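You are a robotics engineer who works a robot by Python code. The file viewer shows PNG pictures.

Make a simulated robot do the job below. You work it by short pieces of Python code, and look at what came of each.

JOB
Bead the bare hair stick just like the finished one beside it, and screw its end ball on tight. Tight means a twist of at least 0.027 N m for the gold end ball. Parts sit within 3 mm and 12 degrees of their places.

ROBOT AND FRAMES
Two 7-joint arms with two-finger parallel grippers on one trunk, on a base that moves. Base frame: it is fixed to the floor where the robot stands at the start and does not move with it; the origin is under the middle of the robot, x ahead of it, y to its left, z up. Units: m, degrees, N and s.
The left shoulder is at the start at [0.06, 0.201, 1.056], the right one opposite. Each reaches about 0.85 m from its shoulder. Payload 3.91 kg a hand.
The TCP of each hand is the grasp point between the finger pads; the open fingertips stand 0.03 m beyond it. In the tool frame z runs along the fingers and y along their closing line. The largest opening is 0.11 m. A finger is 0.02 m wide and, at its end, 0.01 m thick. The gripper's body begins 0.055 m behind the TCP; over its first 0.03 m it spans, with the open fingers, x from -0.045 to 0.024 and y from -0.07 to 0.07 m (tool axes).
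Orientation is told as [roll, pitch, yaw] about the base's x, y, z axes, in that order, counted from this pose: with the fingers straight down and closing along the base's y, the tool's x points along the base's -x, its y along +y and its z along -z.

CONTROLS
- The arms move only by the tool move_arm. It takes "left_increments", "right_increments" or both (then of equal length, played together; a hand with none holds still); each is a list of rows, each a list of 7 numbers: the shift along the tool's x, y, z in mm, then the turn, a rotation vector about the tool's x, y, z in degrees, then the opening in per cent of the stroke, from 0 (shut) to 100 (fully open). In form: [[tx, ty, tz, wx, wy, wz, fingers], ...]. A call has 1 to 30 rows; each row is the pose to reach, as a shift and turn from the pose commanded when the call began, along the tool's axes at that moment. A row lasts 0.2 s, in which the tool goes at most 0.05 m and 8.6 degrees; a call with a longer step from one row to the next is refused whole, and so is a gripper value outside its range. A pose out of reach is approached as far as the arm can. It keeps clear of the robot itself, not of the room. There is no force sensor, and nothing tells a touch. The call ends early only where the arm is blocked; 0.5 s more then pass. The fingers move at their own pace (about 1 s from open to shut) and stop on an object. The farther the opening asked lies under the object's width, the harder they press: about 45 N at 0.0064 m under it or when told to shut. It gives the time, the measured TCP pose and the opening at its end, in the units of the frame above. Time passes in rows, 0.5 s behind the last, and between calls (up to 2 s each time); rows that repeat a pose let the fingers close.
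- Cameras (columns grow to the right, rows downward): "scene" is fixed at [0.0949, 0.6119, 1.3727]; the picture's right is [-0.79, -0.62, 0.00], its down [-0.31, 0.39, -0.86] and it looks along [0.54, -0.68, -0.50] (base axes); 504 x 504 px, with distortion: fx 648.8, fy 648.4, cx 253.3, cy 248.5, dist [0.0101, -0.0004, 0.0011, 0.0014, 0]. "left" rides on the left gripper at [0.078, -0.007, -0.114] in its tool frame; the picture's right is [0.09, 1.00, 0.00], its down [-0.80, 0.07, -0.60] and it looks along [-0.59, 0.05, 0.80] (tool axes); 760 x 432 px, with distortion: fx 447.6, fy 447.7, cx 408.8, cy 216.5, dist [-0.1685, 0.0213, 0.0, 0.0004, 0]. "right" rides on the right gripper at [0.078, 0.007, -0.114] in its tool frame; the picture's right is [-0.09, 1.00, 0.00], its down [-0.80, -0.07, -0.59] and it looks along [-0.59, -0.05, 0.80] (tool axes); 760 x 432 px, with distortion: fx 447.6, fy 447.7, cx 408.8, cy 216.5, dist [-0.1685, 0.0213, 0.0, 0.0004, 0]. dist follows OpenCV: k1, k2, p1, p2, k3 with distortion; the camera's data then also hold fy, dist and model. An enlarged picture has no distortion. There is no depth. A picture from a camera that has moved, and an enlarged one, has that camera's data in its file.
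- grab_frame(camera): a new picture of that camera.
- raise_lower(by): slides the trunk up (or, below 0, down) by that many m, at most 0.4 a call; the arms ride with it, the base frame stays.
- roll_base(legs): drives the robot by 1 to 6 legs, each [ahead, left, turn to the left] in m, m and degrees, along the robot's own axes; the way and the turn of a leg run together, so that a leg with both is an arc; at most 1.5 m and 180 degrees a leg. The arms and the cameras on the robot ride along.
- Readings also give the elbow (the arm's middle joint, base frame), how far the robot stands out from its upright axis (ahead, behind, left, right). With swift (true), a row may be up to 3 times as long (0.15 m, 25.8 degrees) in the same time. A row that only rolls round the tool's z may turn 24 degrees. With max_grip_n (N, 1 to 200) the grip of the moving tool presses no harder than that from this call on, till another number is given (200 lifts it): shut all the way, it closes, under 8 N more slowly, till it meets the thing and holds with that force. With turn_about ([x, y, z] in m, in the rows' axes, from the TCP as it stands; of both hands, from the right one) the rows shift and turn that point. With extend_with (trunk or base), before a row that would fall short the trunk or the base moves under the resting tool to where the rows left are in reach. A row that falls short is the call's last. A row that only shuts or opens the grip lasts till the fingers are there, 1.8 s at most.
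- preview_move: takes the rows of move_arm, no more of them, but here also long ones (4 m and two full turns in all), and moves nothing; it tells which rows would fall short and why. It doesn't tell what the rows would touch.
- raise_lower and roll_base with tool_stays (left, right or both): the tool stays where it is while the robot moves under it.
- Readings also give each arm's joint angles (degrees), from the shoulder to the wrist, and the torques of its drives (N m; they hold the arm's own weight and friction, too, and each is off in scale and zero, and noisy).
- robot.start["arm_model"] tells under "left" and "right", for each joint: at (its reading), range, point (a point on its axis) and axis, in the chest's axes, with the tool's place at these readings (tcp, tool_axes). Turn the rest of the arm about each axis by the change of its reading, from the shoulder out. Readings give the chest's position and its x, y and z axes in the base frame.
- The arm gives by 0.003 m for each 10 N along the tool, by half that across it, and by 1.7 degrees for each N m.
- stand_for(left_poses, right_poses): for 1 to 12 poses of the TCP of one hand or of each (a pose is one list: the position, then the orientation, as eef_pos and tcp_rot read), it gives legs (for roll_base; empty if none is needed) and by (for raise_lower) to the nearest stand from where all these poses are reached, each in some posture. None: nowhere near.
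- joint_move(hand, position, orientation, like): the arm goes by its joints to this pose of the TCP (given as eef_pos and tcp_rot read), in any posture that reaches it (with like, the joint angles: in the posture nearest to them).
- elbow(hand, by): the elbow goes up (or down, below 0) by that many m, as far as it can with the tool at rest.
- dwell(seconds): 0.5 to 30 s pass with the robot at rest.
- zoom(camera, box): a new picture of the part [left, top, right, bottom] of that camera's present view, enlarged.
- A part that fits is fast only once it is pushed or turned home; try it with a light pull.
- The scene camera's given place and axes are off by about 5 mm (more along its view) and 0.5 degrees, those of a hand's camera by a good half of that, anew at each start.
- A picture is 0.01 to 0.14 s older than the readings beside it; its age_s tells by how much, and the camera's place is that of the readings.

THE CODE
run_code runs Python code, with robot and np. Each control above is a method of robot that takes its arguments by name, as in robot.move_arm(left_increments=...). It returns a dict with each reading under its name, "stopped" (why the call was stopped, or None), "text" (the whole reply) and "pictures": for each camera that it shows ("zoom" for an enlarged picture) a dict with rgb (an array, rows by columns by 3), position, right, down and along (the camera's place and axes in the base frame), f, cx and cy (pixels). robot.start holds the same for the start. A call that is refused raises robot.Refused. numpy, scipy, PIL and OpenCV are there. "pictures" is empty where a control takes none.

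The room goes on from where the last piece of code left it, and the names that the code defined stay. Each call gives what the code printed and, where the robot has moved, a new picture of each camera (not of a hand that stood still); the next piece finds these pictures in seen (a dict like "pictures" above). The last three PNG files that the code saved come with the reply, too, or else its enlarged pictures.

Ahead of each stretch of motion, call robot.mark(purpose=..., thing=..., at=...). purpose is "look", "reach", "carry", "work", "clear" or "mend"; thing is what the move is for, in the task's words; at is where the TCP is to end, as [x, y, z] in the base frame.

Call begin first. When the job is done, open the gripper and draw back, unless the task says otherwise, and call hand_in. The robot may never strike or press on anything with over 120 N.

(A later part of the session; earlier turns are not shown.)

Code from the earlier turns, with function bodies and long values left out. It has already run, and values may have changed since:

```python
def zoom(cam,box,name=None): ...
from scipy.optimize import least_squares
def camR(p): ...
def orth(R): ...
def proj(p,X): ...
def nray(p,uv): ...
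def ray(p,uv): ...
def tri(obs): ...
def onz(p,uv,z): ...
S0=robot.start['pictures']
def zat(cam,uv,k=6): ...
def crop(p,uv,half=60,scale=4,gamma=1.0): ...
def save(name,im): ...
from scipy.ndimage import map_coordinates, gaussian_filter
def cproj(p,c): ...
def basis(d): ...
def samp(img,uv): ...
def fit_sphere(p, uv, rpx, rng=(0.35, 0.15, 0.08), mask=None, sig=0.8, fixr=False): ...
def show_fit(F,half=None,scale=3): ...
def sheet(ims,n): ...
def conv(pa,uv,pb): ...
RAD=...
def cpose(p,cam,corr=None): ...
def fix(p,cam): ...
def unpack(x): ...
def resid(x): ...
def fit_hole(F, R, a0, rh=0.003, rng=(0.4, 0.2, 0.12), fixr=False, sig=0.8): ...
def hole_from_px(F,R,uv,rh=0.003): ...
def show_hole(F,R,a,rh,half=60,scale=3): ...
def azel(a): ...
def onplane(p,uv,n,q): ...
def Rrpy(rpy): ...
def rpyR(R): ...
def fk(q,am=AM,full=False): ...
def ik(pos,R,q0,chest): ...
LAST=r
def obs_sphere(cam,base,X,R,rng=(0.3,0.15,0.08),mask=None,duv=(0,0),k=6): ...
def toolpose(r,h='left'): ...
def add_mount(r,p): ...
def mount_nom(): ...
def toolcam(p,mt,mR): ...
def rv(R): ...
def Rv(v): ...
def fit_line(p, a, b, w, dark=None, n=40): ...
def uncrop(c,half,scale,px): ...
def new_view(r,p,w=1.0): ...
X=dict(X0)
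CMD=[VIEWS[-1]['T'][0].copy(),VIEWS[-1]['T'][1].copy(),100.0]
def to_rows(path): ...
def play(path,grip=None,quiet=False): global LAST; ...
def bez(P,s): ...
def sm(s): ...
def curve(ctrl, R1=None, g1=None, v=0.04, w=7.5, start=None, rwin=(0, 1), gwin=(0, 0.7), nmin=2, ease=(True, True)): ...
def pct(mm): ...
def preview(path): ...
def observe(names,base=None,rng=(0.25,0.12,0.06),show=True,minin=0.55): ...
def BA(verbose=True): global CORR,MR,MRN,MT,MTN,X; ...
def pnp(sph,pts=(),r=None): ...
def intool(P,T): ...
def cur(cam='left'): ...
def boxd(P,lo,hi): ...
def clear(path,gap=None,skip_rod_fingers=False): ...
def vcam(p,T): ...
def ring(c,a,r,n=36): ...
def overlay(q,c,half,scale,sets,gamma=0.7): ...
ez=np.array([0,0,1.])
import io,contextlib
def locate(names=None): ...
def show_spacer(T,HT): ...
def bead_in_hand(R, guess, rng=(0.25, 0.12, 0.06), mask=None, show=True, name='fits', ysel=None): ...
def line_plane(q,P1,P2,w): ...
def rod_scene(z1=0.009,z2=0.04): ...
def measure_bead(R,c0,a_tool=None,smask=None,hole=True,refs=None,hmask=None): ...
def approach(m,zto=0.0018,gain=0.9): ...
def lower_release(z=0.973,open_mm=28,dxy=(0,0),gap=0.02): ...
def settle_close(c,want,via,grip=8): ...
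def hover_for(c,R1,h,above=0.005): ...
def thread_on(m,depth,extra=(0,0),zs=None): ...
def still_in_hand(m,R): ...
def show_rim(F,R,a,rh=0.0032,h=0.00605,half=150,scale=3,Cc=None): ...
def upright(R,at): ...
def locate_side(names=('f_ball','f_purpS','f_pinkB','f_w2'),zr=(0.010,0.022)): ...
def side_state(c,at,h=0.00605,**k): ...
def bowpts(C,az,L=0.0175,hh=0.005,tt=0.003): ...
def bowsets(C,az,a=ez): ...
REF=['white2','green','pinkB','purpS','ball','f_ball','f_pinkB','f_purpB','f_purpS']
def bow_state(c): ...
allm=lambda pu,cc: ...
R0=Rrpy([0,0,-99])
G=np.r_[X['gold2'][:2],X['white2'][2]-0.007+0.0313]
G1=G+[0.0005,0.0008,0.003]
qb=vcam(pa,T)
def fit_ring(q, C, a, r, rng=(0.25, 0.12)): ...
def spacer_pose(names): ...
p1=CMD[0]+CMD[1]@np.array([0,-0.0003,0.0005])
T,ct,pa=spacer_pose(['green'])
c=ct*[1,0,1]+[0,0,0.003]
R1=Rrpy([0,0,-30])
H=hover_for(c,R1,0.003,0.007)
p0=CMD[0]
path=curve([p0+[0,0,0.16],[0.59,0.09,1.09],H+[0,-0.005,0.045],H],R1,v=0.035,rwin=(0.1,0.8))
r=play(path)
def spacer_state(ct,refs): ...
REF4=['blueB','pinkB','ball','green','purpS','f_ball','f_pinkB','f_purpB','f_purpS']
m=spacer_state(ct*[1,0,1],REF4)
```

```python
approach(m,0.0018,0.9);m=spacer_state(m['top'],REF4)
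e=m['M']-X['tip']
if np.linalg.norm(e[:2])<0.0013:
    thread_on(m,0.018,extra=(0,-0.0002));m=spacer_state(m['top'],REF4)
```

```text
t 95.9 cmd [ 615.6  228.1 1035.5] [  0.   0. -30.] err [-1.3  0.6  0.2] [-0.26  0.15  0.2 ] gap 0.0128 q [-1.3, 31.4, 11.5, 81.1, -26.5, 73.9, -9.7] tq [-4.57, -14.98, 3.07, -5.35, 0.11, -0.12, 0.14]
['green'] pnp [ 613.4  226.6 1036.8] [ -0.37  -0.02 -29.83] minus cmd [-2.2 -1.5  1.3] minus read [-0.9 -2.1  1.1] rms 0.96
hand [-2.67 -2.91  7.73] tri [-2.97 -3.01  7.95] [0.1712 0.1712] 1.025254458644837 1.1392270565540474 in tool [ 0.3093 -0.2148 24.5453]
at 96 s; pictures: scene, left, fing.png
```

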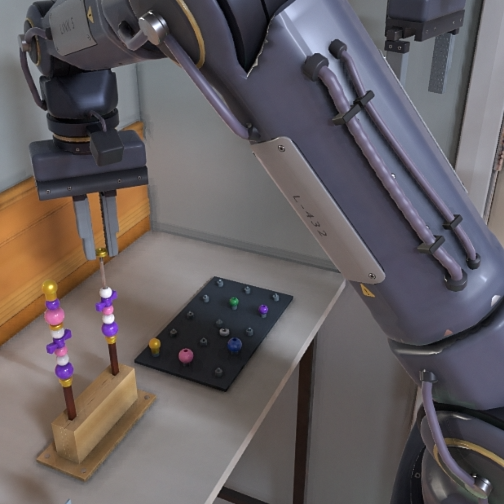

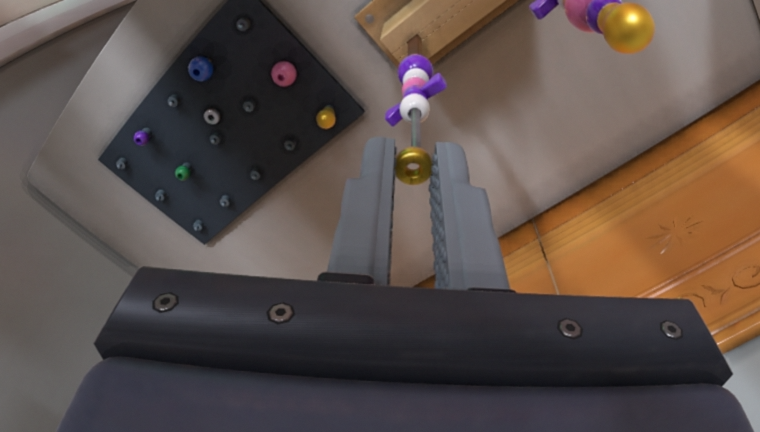

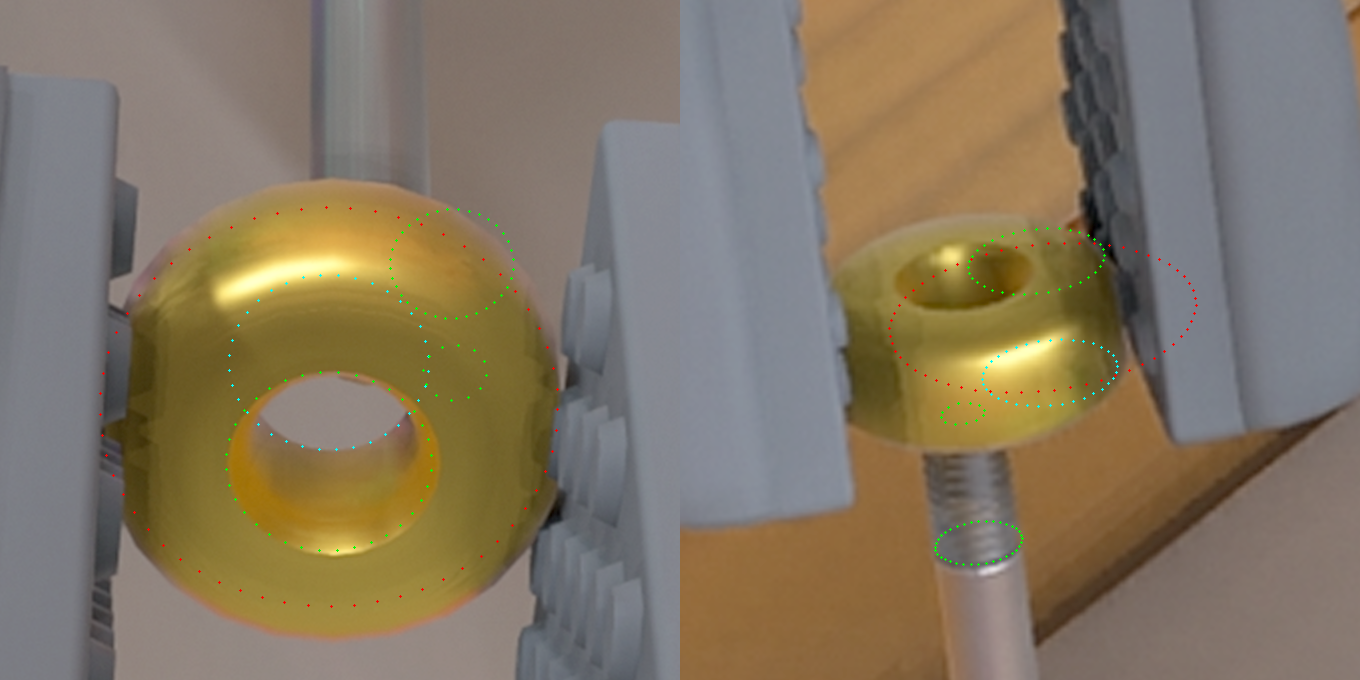

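```python
def locate(names=None,T0=None):
    names=names or REF;b=cur();t0,R0=toolpose(LAST)
    T=T0 or ((t0+CMD[0])/2,R0);Zs={}
    for n in names:
        uv0=proj(vcam(b,T),X[n])
        if 10<uv0[0]<750 and 10<uv0[1]<422: Zs[n]=zat('left',uv0,5)
    for it in range(2):
        sph=[]
        for n,p in Zs.items():
            q=vcam(p,T);uv=proj(q,X[n]);D=np.linalg.norm(X[n]-q['position']);rp=RAD[n]/D*p['f']/nray(p,uv)[2];best=None
            for du in ([(0,0)] if it else [(0,0),(.25,0),(-.25,0),(0,.25),(0,-.25)]):
                try: F=fit_sphere(p,uv+np.array(du)*rp,rp,rng=(0.12,0.06) if it else (0.25,0.12,0.06))
                except Exception: continue
                ok=abs(np.sin(F['al'])*D/RAD[n]-1)<0.025
                if ok and F['inl']>0.55 and (best is None or F['inl']>best['inl']): best=F
                if best is not None and best['inl']>0.8: break
            if best is not None: sph.append((n,best))
        if it: print([n for n,F in sph],end=' ');T=pnp(sph)
        else:
            with contextlib.redirect_stdout(io.StringIO()): T=pnp(sph)
    return T
m=spacer_state(np.array([0.0001,0,0.0248]),REF4)
```

```text
['blueB', 'pinkB', 'ball', 'green', 'purpS', 'f_purpS'] pnp [ 615.2  229.  1036.7] [ -0.3    0.04 -29.8 ] minus cmd [-0.4  0.8  1.2] minus read [0.9 0.3 1. ] rms 0.55
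hand [-0.89 -0.57  7.55] tri [-0.78 -0.56  7.43] [0.0901 0.0901] 1.0247445938619621 0.997368454953116 in tool [ 0.0053  0.0663 24.9239]
at 96 s; pictures: fing.png
```

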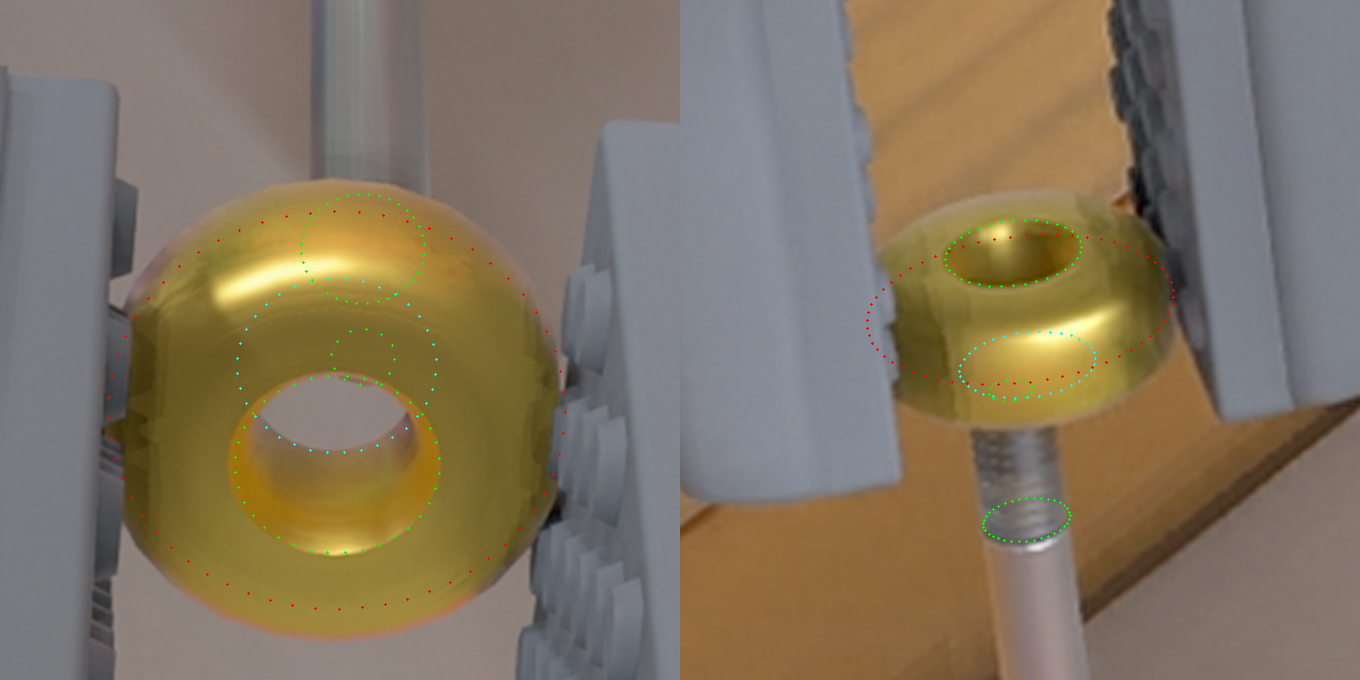

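```python
thread_on(m,0.018,extra=(-0.0001,-0.0003));top=m['top'];m=spacer_state(top,REF4)
e=m['M']-X['tip']
if np.linalg.norm(m['top']-top)<0.0012 and e[2]<-0.012:
    p0=CMD[0].copy();p1=np.r_[p0[:2]-0.7*e[:2],0.9940]
    r=play(curve([np.r_[p1[:2],p0[2]-0.002],p1],v=0.010)+[(p1,CMD[1],pct(32))])
    ps=zat('scene',(107,295));save('sc',crop(ps,(252,252),200,2,0.7))
```

```text
t 97.3 cmd [ 616.2  228.3 1017.5] [  0.   0. -30.] err [-0.1  0.1  0.9] [-0.3   0.29  0.2 ] gap 0.0128 q [-0.7, 32.5, 11.1, 82.7, -27.0, 71.2, -9.4] tq [-4.15, -14.92, 2.65, -5.04, 0.09, -0.11, 0.12]
['blueB', 'pinkB', 'ball', 'green', 'purpS', 'f_ball', 'f_pinkB', 'f_purpS'] pnp [ 615.6  228.8 1018.4] [ -0.33   0.11 -29.84] minus cmd [-0.5  0.5  0.9] minus read [-0.5  0.4 -0. ] rms 0.67
hand [ -0.37  -0.69 -10.86] tri [ -1.12  -0.45 -10.3 ] [0.0048 0.0048] 0.8410572263001589 1.0348000270413331 in tool [ 0.7673 -0.1071 24.3728]
t 99.1 cmd [616.9 228.6 994. ] [  0.   0. -30.] err [-0.7 -0.9  0.1] [ 0.12 -0.19  0.2 ] gap 0.0319 q [-0.3, 34.1, 10.3, 84.8, -28.0, 67.3, -8.6] tq [-4.28, -15.0, 3.0, -5.23, 0.15, -0.09, 0.04]
at 99 s; pictures: scene, left, fing.png, sc.png
```

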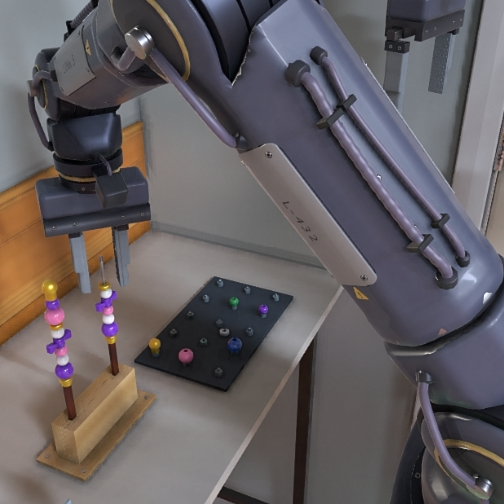

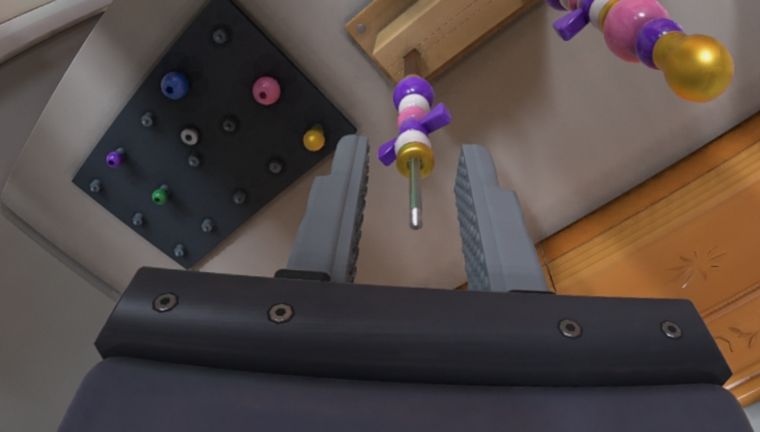

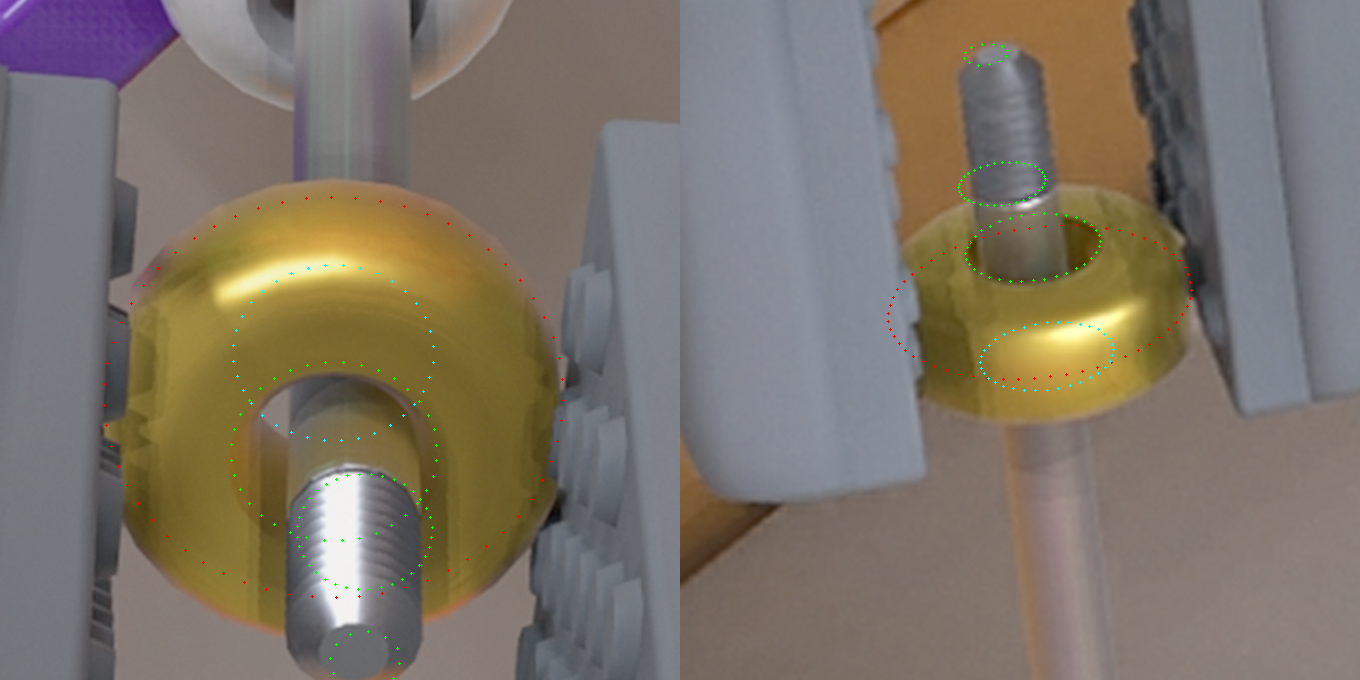

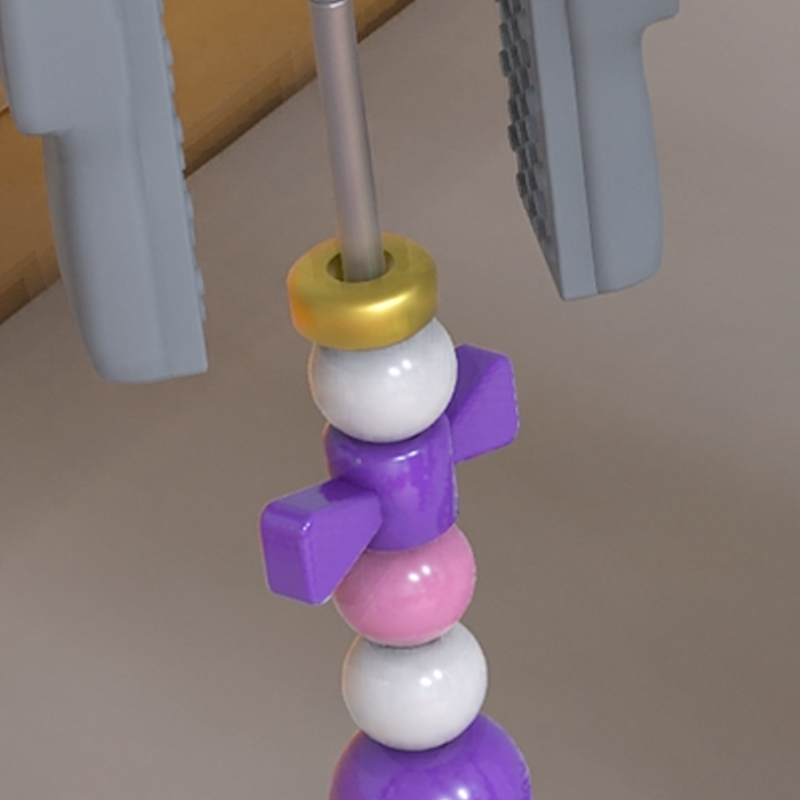

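```python
def clear(path,gap=None,top=0.968):
    zs=np.arange(0.84,1.02,0.004)
    fin=np.c_[np.tile(X['f_ball'][:2],(len(zs),1)),zs];rf=np.where(abs(zs-0.943)<0.008,0.019,0.010);rf[zs>1.012]=0.003
    zr=np.arange(0.84,X['tip'][2]+1e-4,0.002);rod=np.c_[np.tile(X['tip'][:2],(len(zr),1)),zr];rr=np.where(zr<top-0.004,0.010,0.002);rr[abs(zr-0.943)<0.004]=0.018
    best={};full=[tuple(CMD)]+list(path)
    for (p0,R0,g0),(p1,R1,g1) in zip(full[:-1],full[1:]):
        for s in np.linspace(0,1,6):
            p=p0+(p1-p0)*s;R=R0@Rv(rv(R0.T@R1)*s);h=(gap if gap else (g0+(g1-g0)*s)*0.0011)/2
            for nm,pts,rad in (('finished',fin,rf),('rod',rod,rr)):
                P=(pts-p)@R
                for part,d in dict(finger=np.minimum(boxd(P,[-.012,h,-.055],[.012,h+.015,.03]),boxd(P,[-.012,-h-.015,-.055],[.012,-h,.03])),body=np.minimum(boxd(P,[-.045,-.07,-.085],[.024,.07,-.055]),boxd(P,[-.05,-.075,-.2],[.05,.075,-.085])),cam=boxd(P,[.04,-.035,-.15],[.115,.025,-.085])).items():
                    best[nm,part]=min(best.get((nm,part),9),(d-rad).min())
    print({k:round(v*1000) for k,v in best.items()})
G=X['pinkB']+[0.0006,0.0006,0.0250];p0=CMD[0]
path=curve([p0+[0.035,-0.02,0.09],[0.62,0.11,1.06],G+[0,0,0.12],G],Rrpy([0,0,-30]),pct(32),v=0.033)
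clear(path)
robot.mark(purpose='reach',thing='big pink bead',at=G.tolist())
r=play(path)
c,F,d=bead_in_hand(0.010,np.array([0,0,0.026]));save('fits',show_fit(F,200,1.5))
```

```text
{('finished', 'finger'): 40, ('finished', 'body'): 42, ('finished', 'cam'): 66, ('rod', 'finger'): 6, ('rod', 'body'): 8, ('rod', 'cam'): 58}
t 102.0 cmd [602.5 120.4 824.7] [  0.   0. -30.] err [-0.5  1.  -1.4] [ 0.04 -0.14  0.2 ] gap 0.0319 q [-8.5, 55.6, 6.2, 89.9, -36.3, 45.0, 10.7] tq [-5.35, -16.9, 2.81, -3.93, 0.04, -0.15, 0.17]
in tool [-0.48 -1.3  25.01] inl 1.0
at 102 s; pictures: scene, left, fits.png
```

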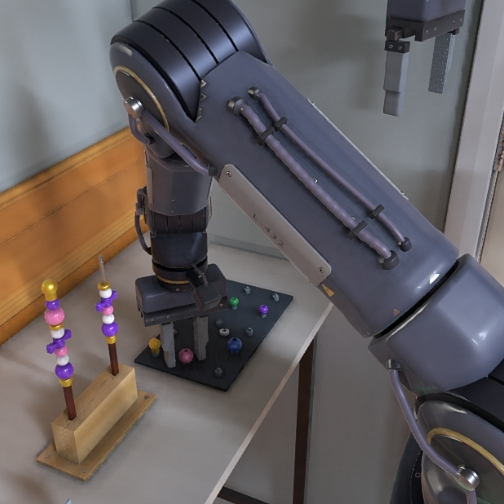

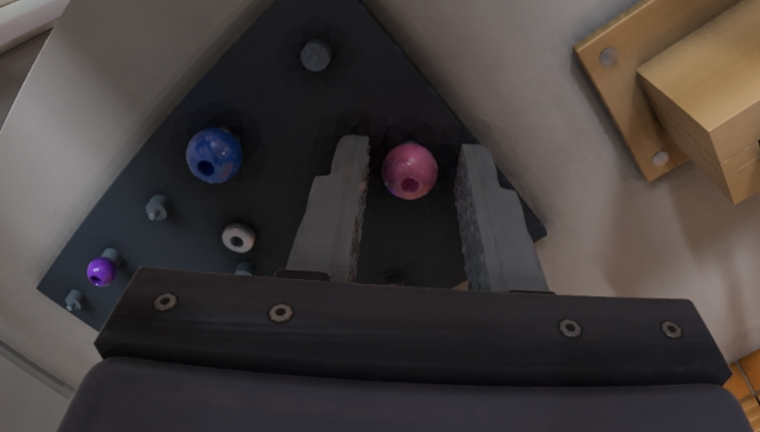

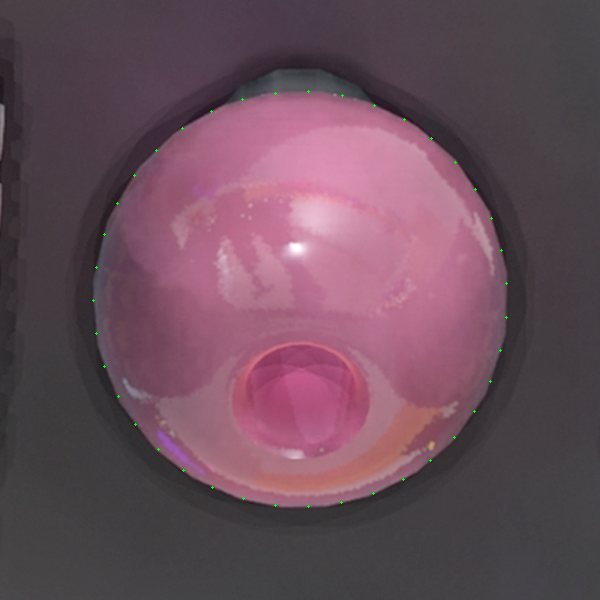

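```python
p1=CMD[0]+CMD[1]@np.array([0,c[1],0])
r=play([(p1,CMD[1],pct(26)),(p1,CMD[1],pct(26))])
c,F,d=bead_in_hand(0.010,c*[1,0,1])
p1=CMD[0]+CMD[1]@np.array([0,0.8*c[1] if abs(c[1])>0.0003 else 0,0])
r=play([(p1,CMD[1],0)],grip=8)
c,F,d=bead_in_hand(0.010,c*[1,0,1]);assert 0.018<r['left_finger_gap']<0.021
R1=Rrpy([0,0,-30]);H=hover_for(c,R1,0.0095,0.005);p0=CMD[0]
path=curve([p0+[0,0,0.10],[0.60,0.09,1.08],H+[0,-0.01,0.045],H],R1,v=0.033)
clear(path,0.02)
robot.mark(purpose='carry',thing='big pink bead onto the bare hair stick',at=[float(H[0]),float(H[1]),1.004])
r=play(path)
REF5=['blueB','ball','green','purpS','f_ball','f_pinkB','f_purpS']
m=measure_bead(0.010,c,refs=REF5,smask=allm)
```

```text
t 102.9 cmd [601.8 119.3 824.7] [  0.   0. -30.] err [-0.4  0.1  0.9] [ 0.31 -0.06  0.2 ] gap 0.0299 q [-8.7, 55.5, 6.2, 89.9, -36.2, 45.4, 10.9] tq [-5.04, -17.24, 3.26, -3.74, 0.24, -0.02, 0.06]
in tool [-0.15  1.22 25.29] inl 0.98
t 103.6 cmd [602.3 120.2 824.7] [  0.   0. -30.] err [ 0.6 -0.7  1.1] [-0.19 -0.12  0.3 ] gap 0.0201 q [-8.4, 55.4, 6.3, 90.0, -36.2, 45.0, 10.6] tq [-5.21, -16.76, 2.98, -3.17, 0.06, -0.12, 0.09]
in tool [ 0.38 -0.1  24.65] inl 0.88
{('finished', 'finger'): 50, ('finished', 'body'): 83, ('finished', 'cam'): 111, ('rod', 'finger'): 11, ('rod', 'body'): 8, ('rod', 'cam'): 58}
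t 106.5 cmd [ 616.8  228.5 1042.8] [  0.   0. -30.] err [ 0.2  1.  -0.2] [0.06 0.31 0.2 ] gap 0.0201 q [-1.4, 31.4, 11.8, 79.8, -26.7, 75.4, -9.8] tq [-4.68, -14.94, 2.99, -5.55, 0.07, -0.13, 0.16]
['blueB', 'ball', 'green', 'purpS'] pnp [ 617.5  229.4 1043.9] [ -0.17   0.25 -29.76] minus cmd [0.7 0.9 1.1] minus read [ 0.5 -0.1  1.3] rms 0.66
in tool [-0.27  0.05 25.94] inl 0.75
hole axis tool [ 0.003  0.005 -1.   ] rim 3.11
axis world [0.006 0.006 1.   ] tilt 0.5
B(hand)-tip [ 1.67 -0.22 13.64] B(tri)-tip [ 0.96 -0.01 14.82] [0.11 0.11] inl 0.76
rod scene offset -0.38 | mouth - tip [ 0.91 -0.07  5.38]
at 106 s; pictures: scene, left, fing.png
```

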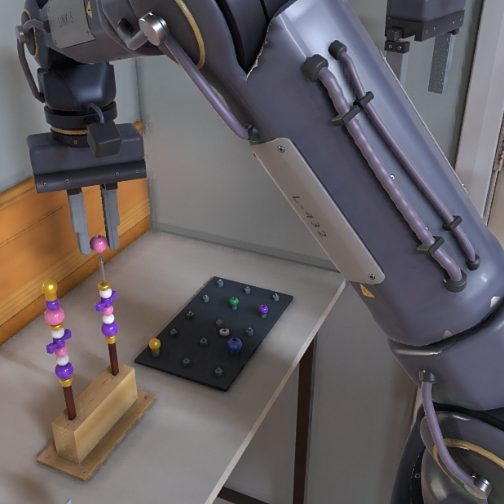

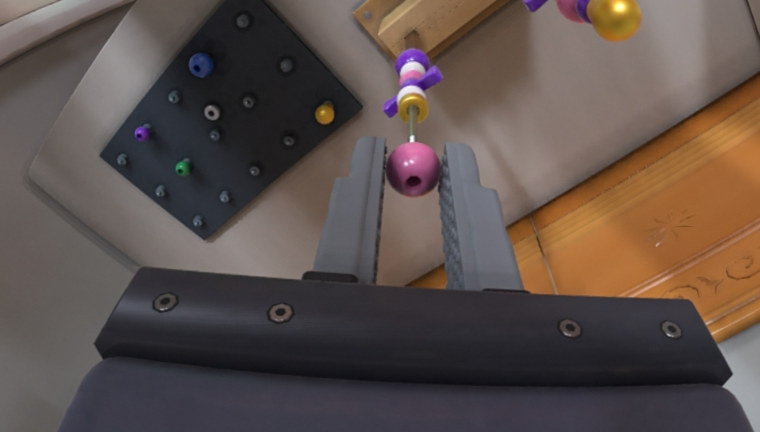

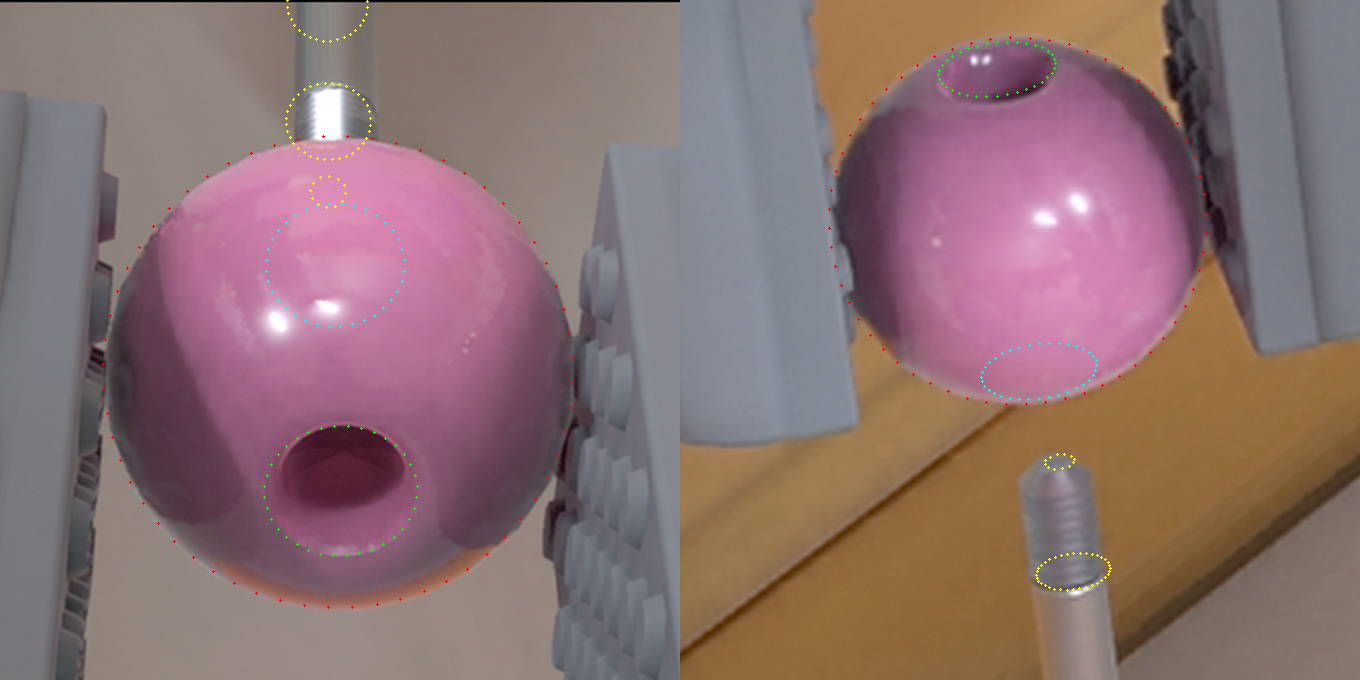

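```python
p0=CMD[0].copy()
r=play([(p0+[-0.0002,0.0001,-z*1e-3],CMD[1],0) for z in (2.5,5,8,12,17,23,28)])
if still_in_hand(m,0.010)<0.6:
    T=locate(REF5);B=T[0]+T[1]@np.array([0.0003,0,0.0248]);e=B-X['tip'];print(e*1000)
    p1=CMD[0]+np.r_[-0.4*e[:2],(0.9769+0.0015)-B[2]]
    r=play(curve([p1],v=0.006)+[(p1,CMD[1],pct(30))])
    ps=zat('scene',(105,285));save('sc',crop(ps,(252,252),220,2,0.7))
```

```text
t 108.2 cmd [ 616.6  228.6 1014.8] [  0.   0. -30.] err [-0.7 -0.1  1.1] [0.06 0.31 0.2 ] gap 0.0201 q [-0.6, 32.9, 11.2, 82.5, -27.3, 71.2, -9.2] tq [-4.32, -15.21, 2.77, -5.22, 0.05, -0.1, 0.12]
in tool [-0.25  0.04 25.91] inl 0.72
shift in hand mm 0.01
['blueB', 'ball', 'green', 'purpS', 'f_ball', 'f_purpS'] pnp [ 616.7  229.1 1016.6] [ -0.11   0.27 -29.8 ] minus cmd [0.1 0.5 1.8] minus read [0.8 0.6 0.7] rms 0.49
[  0.36    -0.2464 -12.5059]
t 110.0 cmd [ 616.5  228.7 1001.4] [  0.   0. -30.] err [-0.3 -0.3  0.7] [0.06 0.31 0.2 ] gap 0.0297 q [-0.2, 33.8, 10.8, 83.7, -27.7, 69.1, -8.9] tq [-4.39, -14.94, 2.95, -5.52, 0.13, -0.05, 0.11]
at 110 s; pictures: scene, left, fing.png, sc.png
```

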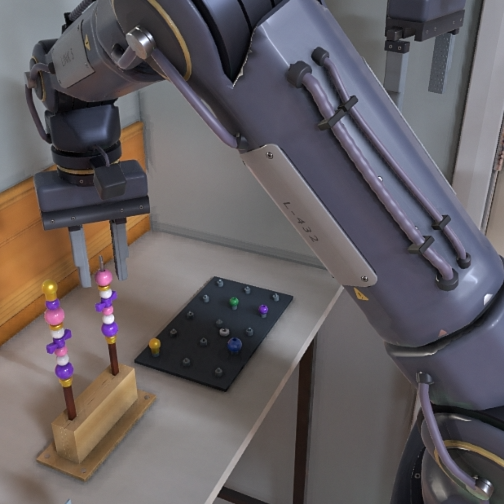

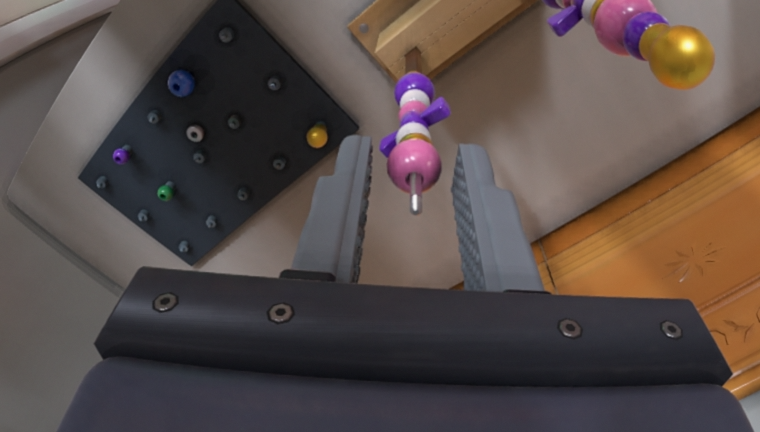

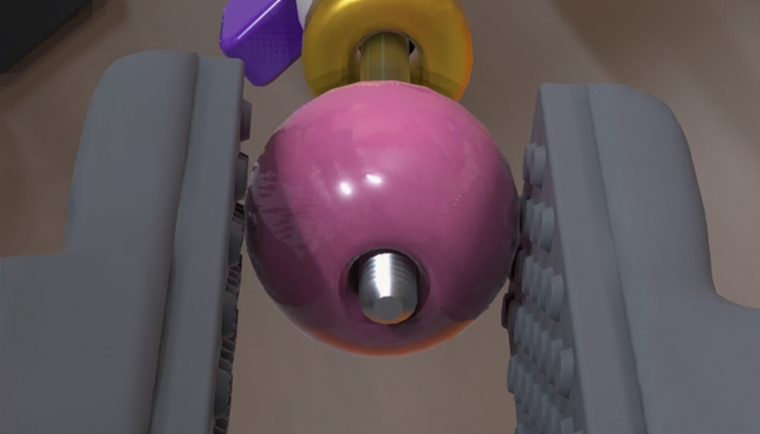

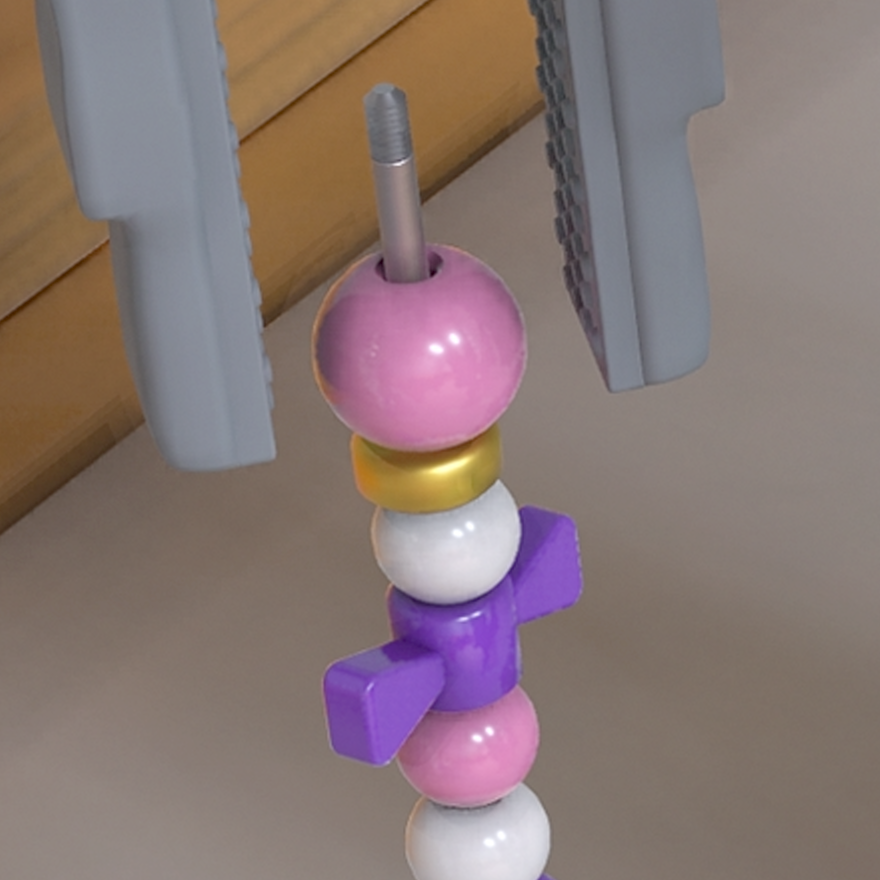

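```python
G=X['purpS']+[0.0006,0.0010,0.0252];p0=CMD[0]
path=curve([p0+[0.0,0.0,0.11],[0.61,0.06,1.08],G+[0,0,0.13],G],Rrpy([0,0,-30]),pct(26),v=0.035,gwin=(0.3,0.6))
print(np.array([p for p,R,g in path[:5]]))
clear(path,top=0.987)
```

```text
[[0.6165 0.2283 1.0099]
 [0.6161 0.2211 1.0343]
 [0.6148 0.1962 1.0566]
 [0.6126 0.1629 1.0623]
 [0.6101 0.1294 1.0565]]
{('finished', 'finger'): 43, ('finished', 'body'): 47, ('finished', 'cam'): 73, ('rod', 'finger'): 3, ('rod', 'body'): 50, ('rod', 'cam'): 89}
at 110 s; pictures: none, as the robot has not moved
```

```python
robot.mark(purpose='reach',thing='small purple bead',at=G.tolist())
r=play(path)
c,F,d=bead_in_hand(0.007,np.array([0,0,0.026]));save('fits',show_fit(F,200,1.5))
```

```text
t 113.9 cmd [590.4 -37.2 821.9] [  0.   0. -30.] err [ 0.2  0.5 -0.5] [0.11 0.4  0.2 ] gap 0.0258 q [-23.8, 67.8, 9.5, 75.8, -34.1, 52.4, 23.3] tq [-5.1, -19.12, 2.93, -4.03, 0.09, -0.11, 0.06]
in tool [-0.81 -1.23 25.66] inl 0.82
at 114 s; pictures: scene, left, fits.png
```

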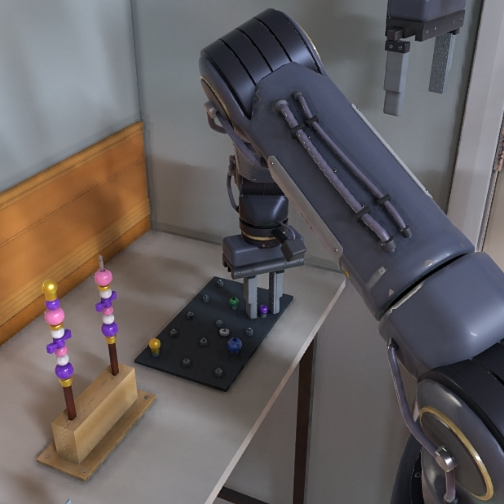

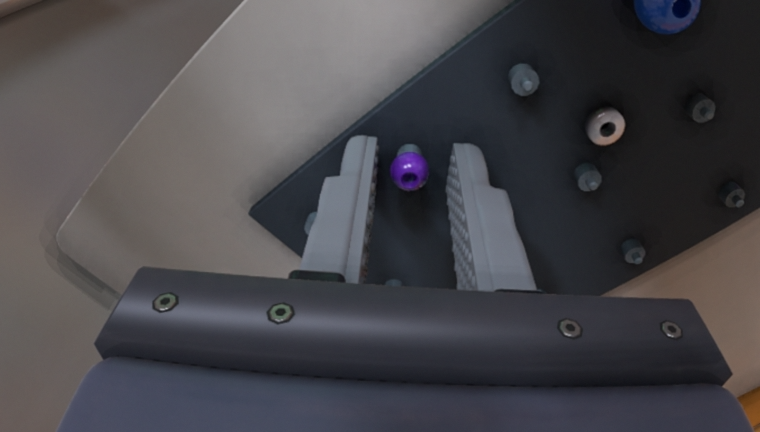

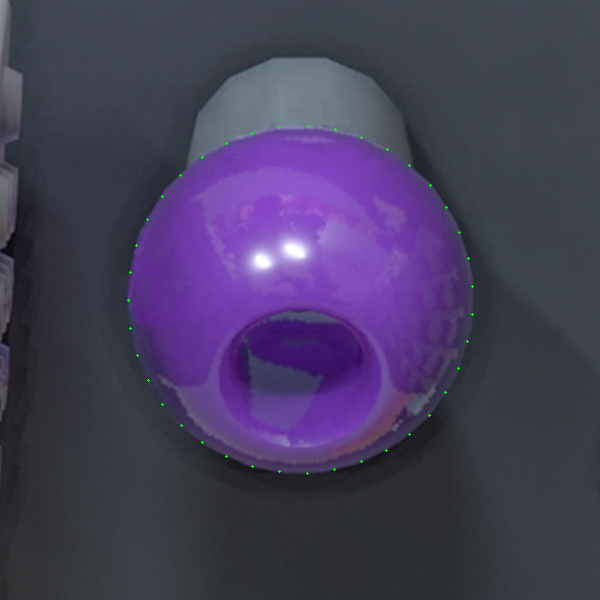

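```python
p1=CMD[0]+CMD[1]@np.array([0,0.65*c[1],0])
r=play([(p1,CMD[1],pct(20)),(p1,CMD[1],pct(20))])
c,F,d=bead_in_hand(0.007,c*[1,0,1])
p1=CMD[0]+CMD[1]@np.array([0,0.7*c[1] if abs(c[1])>0.0003 else 0,0])
r=play([(p1,CMD[1],0)],grip=8)
c,F,d=bead_in_hand(0.007,c*[1,0,1]);assert 0.012<r['left_finger_gap']<0.015
R1=Rrpy([0,0,-30]);H=hover_for(c,R1,0.0061,0.005);p0=CMD[0]
path=curve([p0+[0,0,0.15],[0.60,0.07,1.09],H+[0,-0.01,0.045],H],R1,v=0.035)
clear(path,0.014,0.987)
robot.mark(purpose='carry',thing='small purple bead onto the bare hair stick',at=[float(H[0]),float(H[1]),1.019])
r=play(path)
REF6=['blueB','ball','green','f_ball','f_pinkB','f_purpS']
m=measure_bead(0.007,c,refs=REF6,smask=allm)
```

```text
t 115.4 cmd [590.  -37.9 821.9] [  0.   0. -30.] err [-0.8 -0.5  0.7] [-0.22  0.01  0.3 ] gap 0.0219 q [-23.9, 67.6, 9.5, 76.2, -34.1, 51.9, 23.6] tq [-5.07, -18.84, 3.16, -4.44, 0.12, -0.05, 0.05]
in tool [-1.25 -0.38 25.97] inl 0.83
t 116.8 cmd [589.8 -38.1 821.9] [  0.   0. -30.] err [-0.4  1.3  1. ] [-0.02  0.36  0.2 ] gap 0.0135 q [-24.0, 67.9, 9.6, 75.7, -34.0, 52.4, 23.4] tq [-5.08, -18.6, 3.0, -4.24, 0.06, -0.07, 0.11]
in tool [-0.56 -0.03 25.13] inl 0.73
{('finished', 'finger'): 51, ('finished', 'body'): 80, ('finished', 'cam'): 108, ('rod', 'finger'): 7, ('rod', 'body'): 89, ('rod', 'cam'): 125}
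t 120.8 cmd [ 616.   228.9 1039.8] [  0.   0. -30.] err [ 1.1 -1.5  0.7] [0.19 0.12 0.3 ] gap 0.0135 q [-1.2, 31.4, 12.1, 80.3, -27.0, 74.9, -9.4] tq [-4.61, -13.84, 2.68, -5.81, 0.05, -0.01, 0.17]
['blueB', 'ball', 'green'] pnp [ 616.2  229.3 1041.3] [  0.05   0.19 -29.7 ] minus cmd [0.2 0.4 1.5] minus read [-0.9  1.9  0.8] rms 0.8
in tool [-1.23  0.08 26.37] inl 0.61
hole axis tool [-0.007 -0.002 -1.   ] rim 3.16
axis world [ 0.007 -0.007  1.   ] tilt 0.6
B(hand)-tip [ 1.29 -0.63 10.67] B(tri)-tip [ 0.56 -0.46 11.82] [0.14 0.14] inl 0.72
rod scene offset -0.44 | mouth - tip [ 0.52 -0.41  5.64]
at 121 s; pictures: scene, left, fing.png
```

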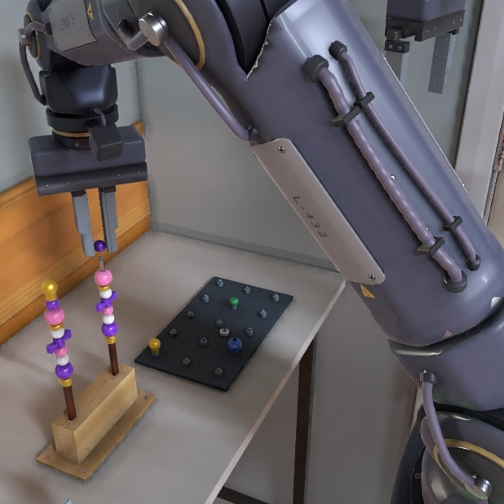

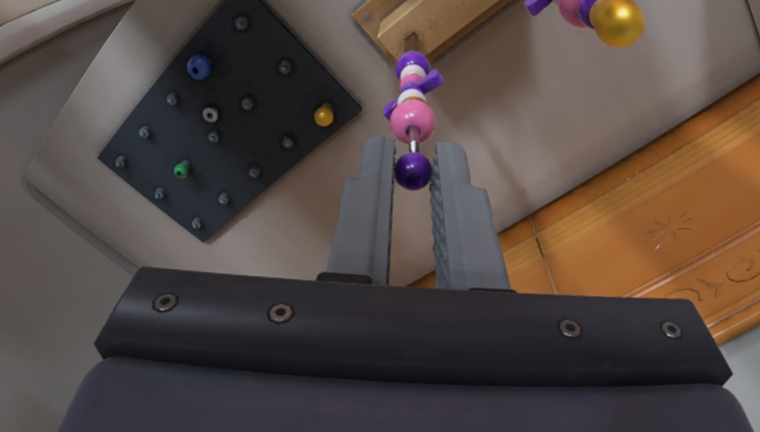

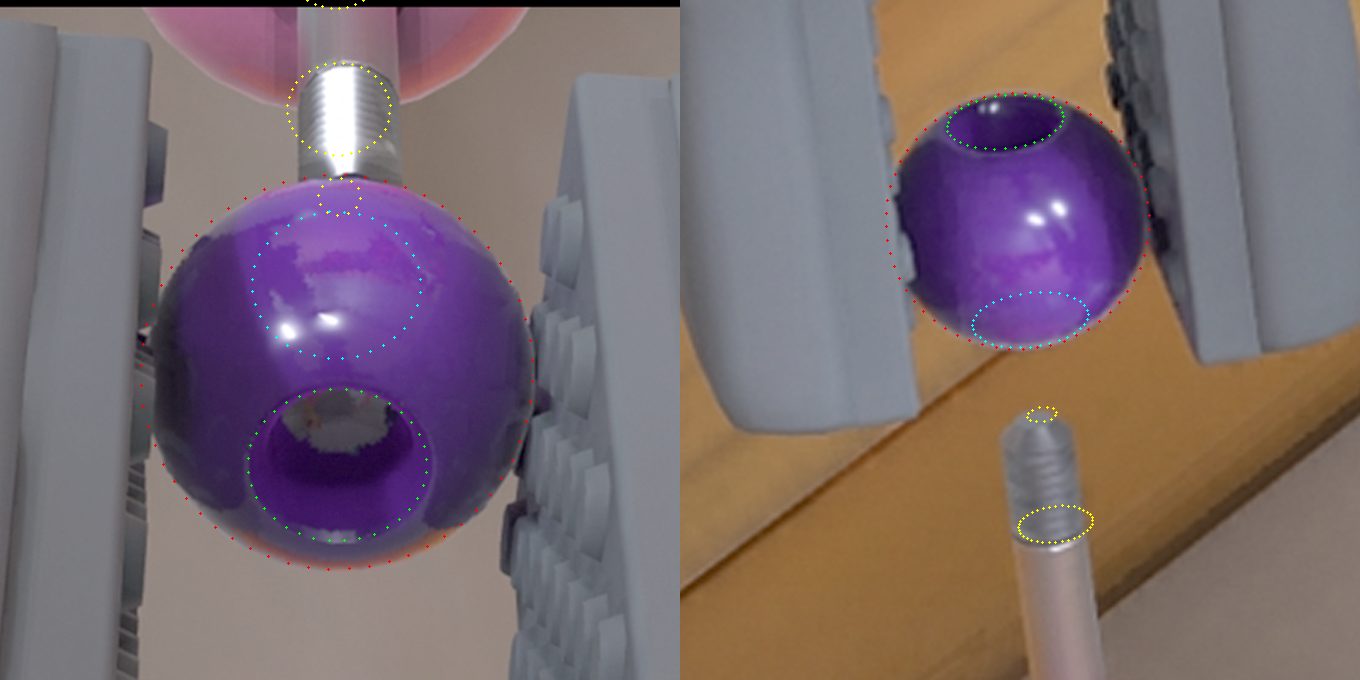

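```python
p0=CMD[0].copy()
r=play([(p0+[0,0.0003,-z*1e-3],CMD[1],0) for z in (2.5,5,8,12,16.5,20,22)])
if still_in_hand(m,0.007)<0.6:
    r=play([(CMD[0],CMD[1],pct(28))])
    ps=zat('scene',(104,275));save('sc',crop(ps,(252,252),220,2,0.7))
pb=zat('scene',proj(fix(S0['scene'],'scene'),X['ball']));save('ball',crop(pb,(252,270),90,4,0.7))
```

```text
t 122.5 cmd [ 616.   229.2 1017.8] [  0.   0. -30.] err [0.9 0.  1.2] [0.19 0.12 0.3 ] gap 0.0135 q [-0.4, 32.6, 11.6, 82.5, -27.6, 71.5, -9.0] tq [-4.79, -14.64, 2.73, -5.45, 0.07, -0.15, 0.18]
in tool [-1.15  0.05 26.24] inl 0.68
shift in hand mm 0.02
t 123.3 cmd [ 616.   229.2 1017.8] [  0.   0. -30.] err [0.6 0.1 1.5] [0.15 0.26 0.3 ] gap 0.0284 q [-0.4, 32.6, 11.6, 82.5, -27.5, 71.5, -9.0] tq [-4.18, -14.73, 2.78, -5.77, 0.1, -0.07, 0.11]
at 123 s; pictures: scene, left, fing.png, sc.png, ball.png
```

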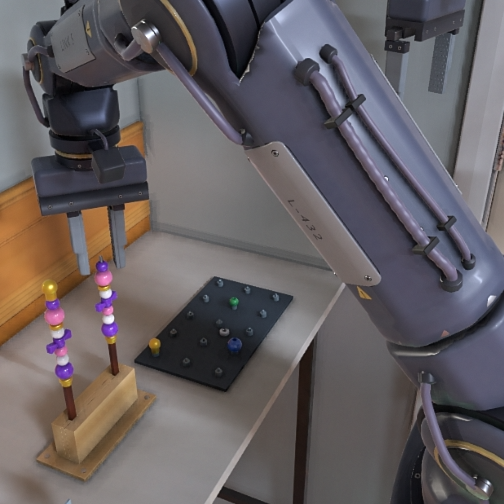

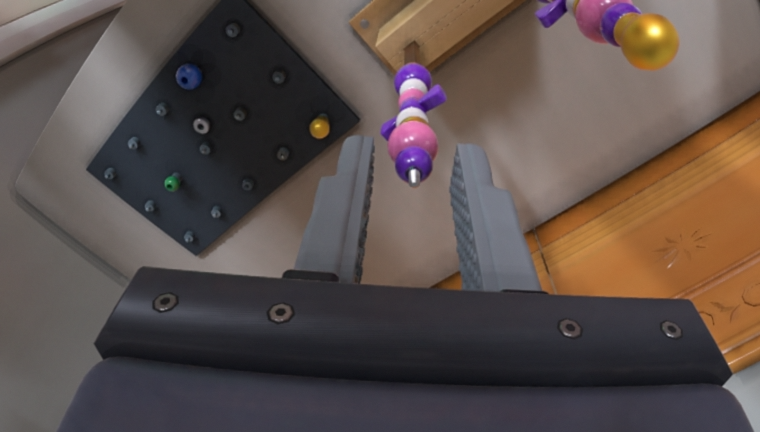

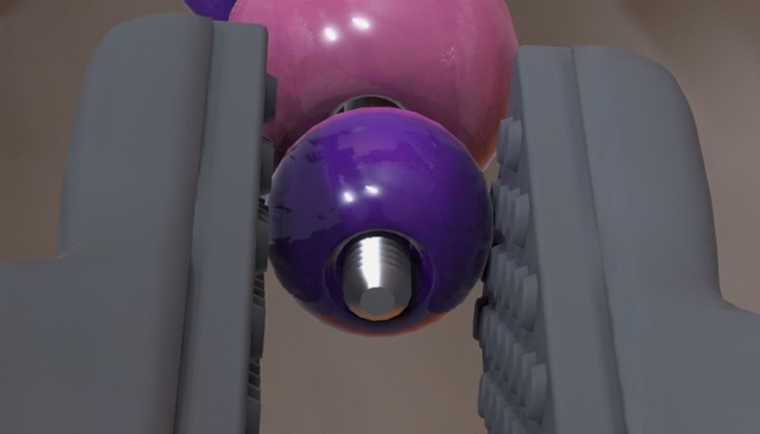

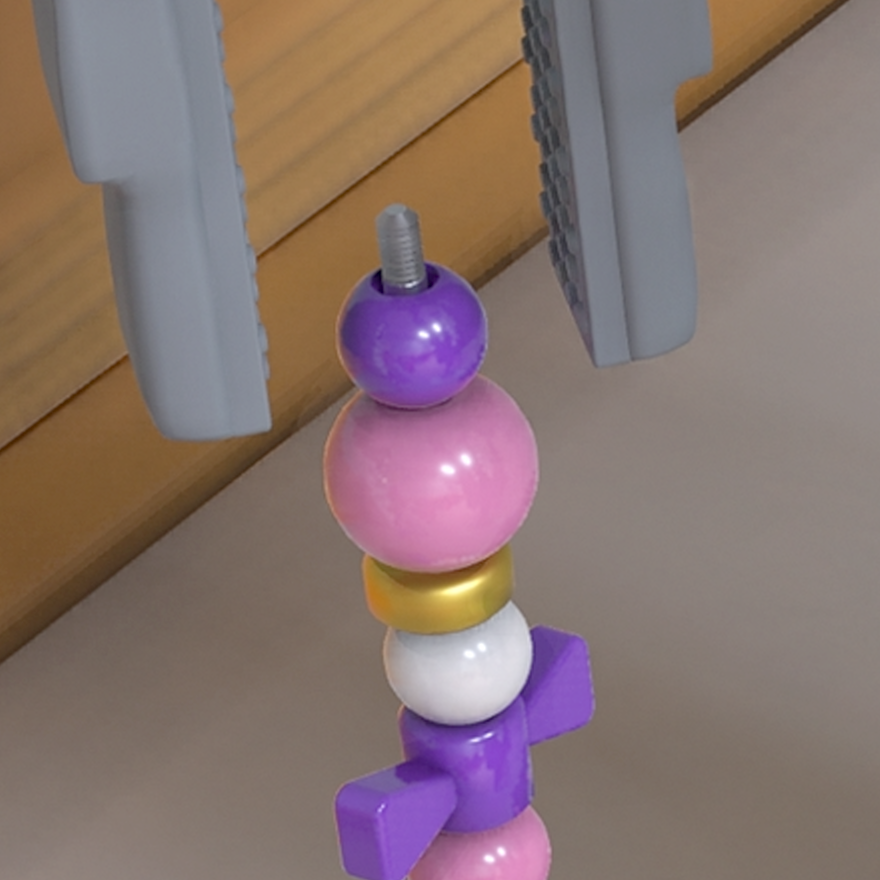

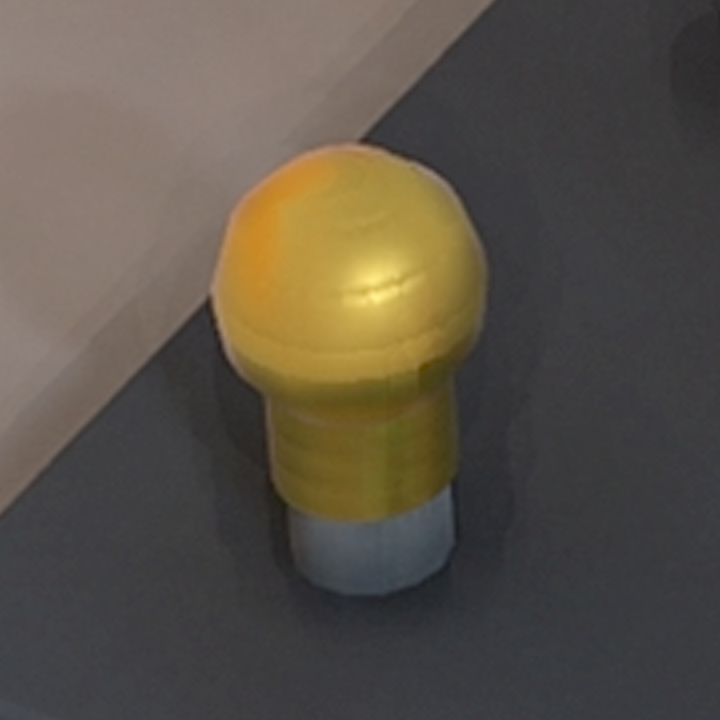

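```python
G=X['ball']+[0.0006,0.0002,0.0250];p0=CMD[0]
for yw in (20,40,60,80):
    path=curve([p0+[0.0,0.0,0.09],[0.67,0.11,1.08],G+[0.005,-0.005,0.13],G],Rrpy([0,0,yw]),pct(28),v=0.03,rwin=(0.15,0.75))
    print(yw,len(path),end=' ');clear(path,top=0.998)
```

```text
20 15 {('finished', 'finger'): 47, ('finished', 'body'): 60, ('finished', 'cam'): 87, ('rod', 'finger'): 4, ('rod', 'body'): 10, ('rod', 'cam'): 70}
40 18 {('finished', 'finger'): 47, ('finished', 'body'): 60, ('finished', 'cam'): 87, ('rod', 'finger'): 4, ('rod', 'body'): 4, ('rod', 'cam'): 86}
60 20 {('finished', 'finger'): 47, ('finished', 'body'): 60, ('finished', 'cam'): 87, ('rod', 'finger'): 4, ('rod', 'body'): -1, ('rod', 'cam'): 102}
80 23 {('finished', 'finger'): 47, ('finished', 'body'): 60, ('finished', 'cam'): 87, ('rod', 'finger'): 4, ('rod', 'body'): 22, ('rod', 'cam'): 105}
at 123 s; pictures: none, as the robot has not moved
```

```python
path=curve([p0+[0.0,0.0,0.09],[0.655,0.11,1.12],G+[0.002,-0.004,0.16],G],Rrpy([0,0,100]),pct(28),v=0.03,w=8.2,rwin=(0.1,0.65))
print(len(path));clear(path,top=0.998);preview(path)
print(np.array([np.r_[p,rpyR(R)[2]] for p,R,g in path[:5]]))
```

```text
26
{('finished', 'finger'): 47, ('finished', 'body'): 60, ('finished', 'cam'): 87, ('rod', 'finger'): 4, ('rod', 'body'): 34, ('rod', 'cam'): 105}
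26 every row is in reach
[[  0.6161   0.2289   1.0251 -30.    ]
 [  0.6176   0.2242   1.0461 -30.    ]
 [  0.6201   0.2167   1.0601 -22.9301]
 [  0.6223   0.2101   1.0676 -15.026 ]
 [  0.6244   0.204    1.0724  -7.122 ]]
at 123 s; pictures: scene
```

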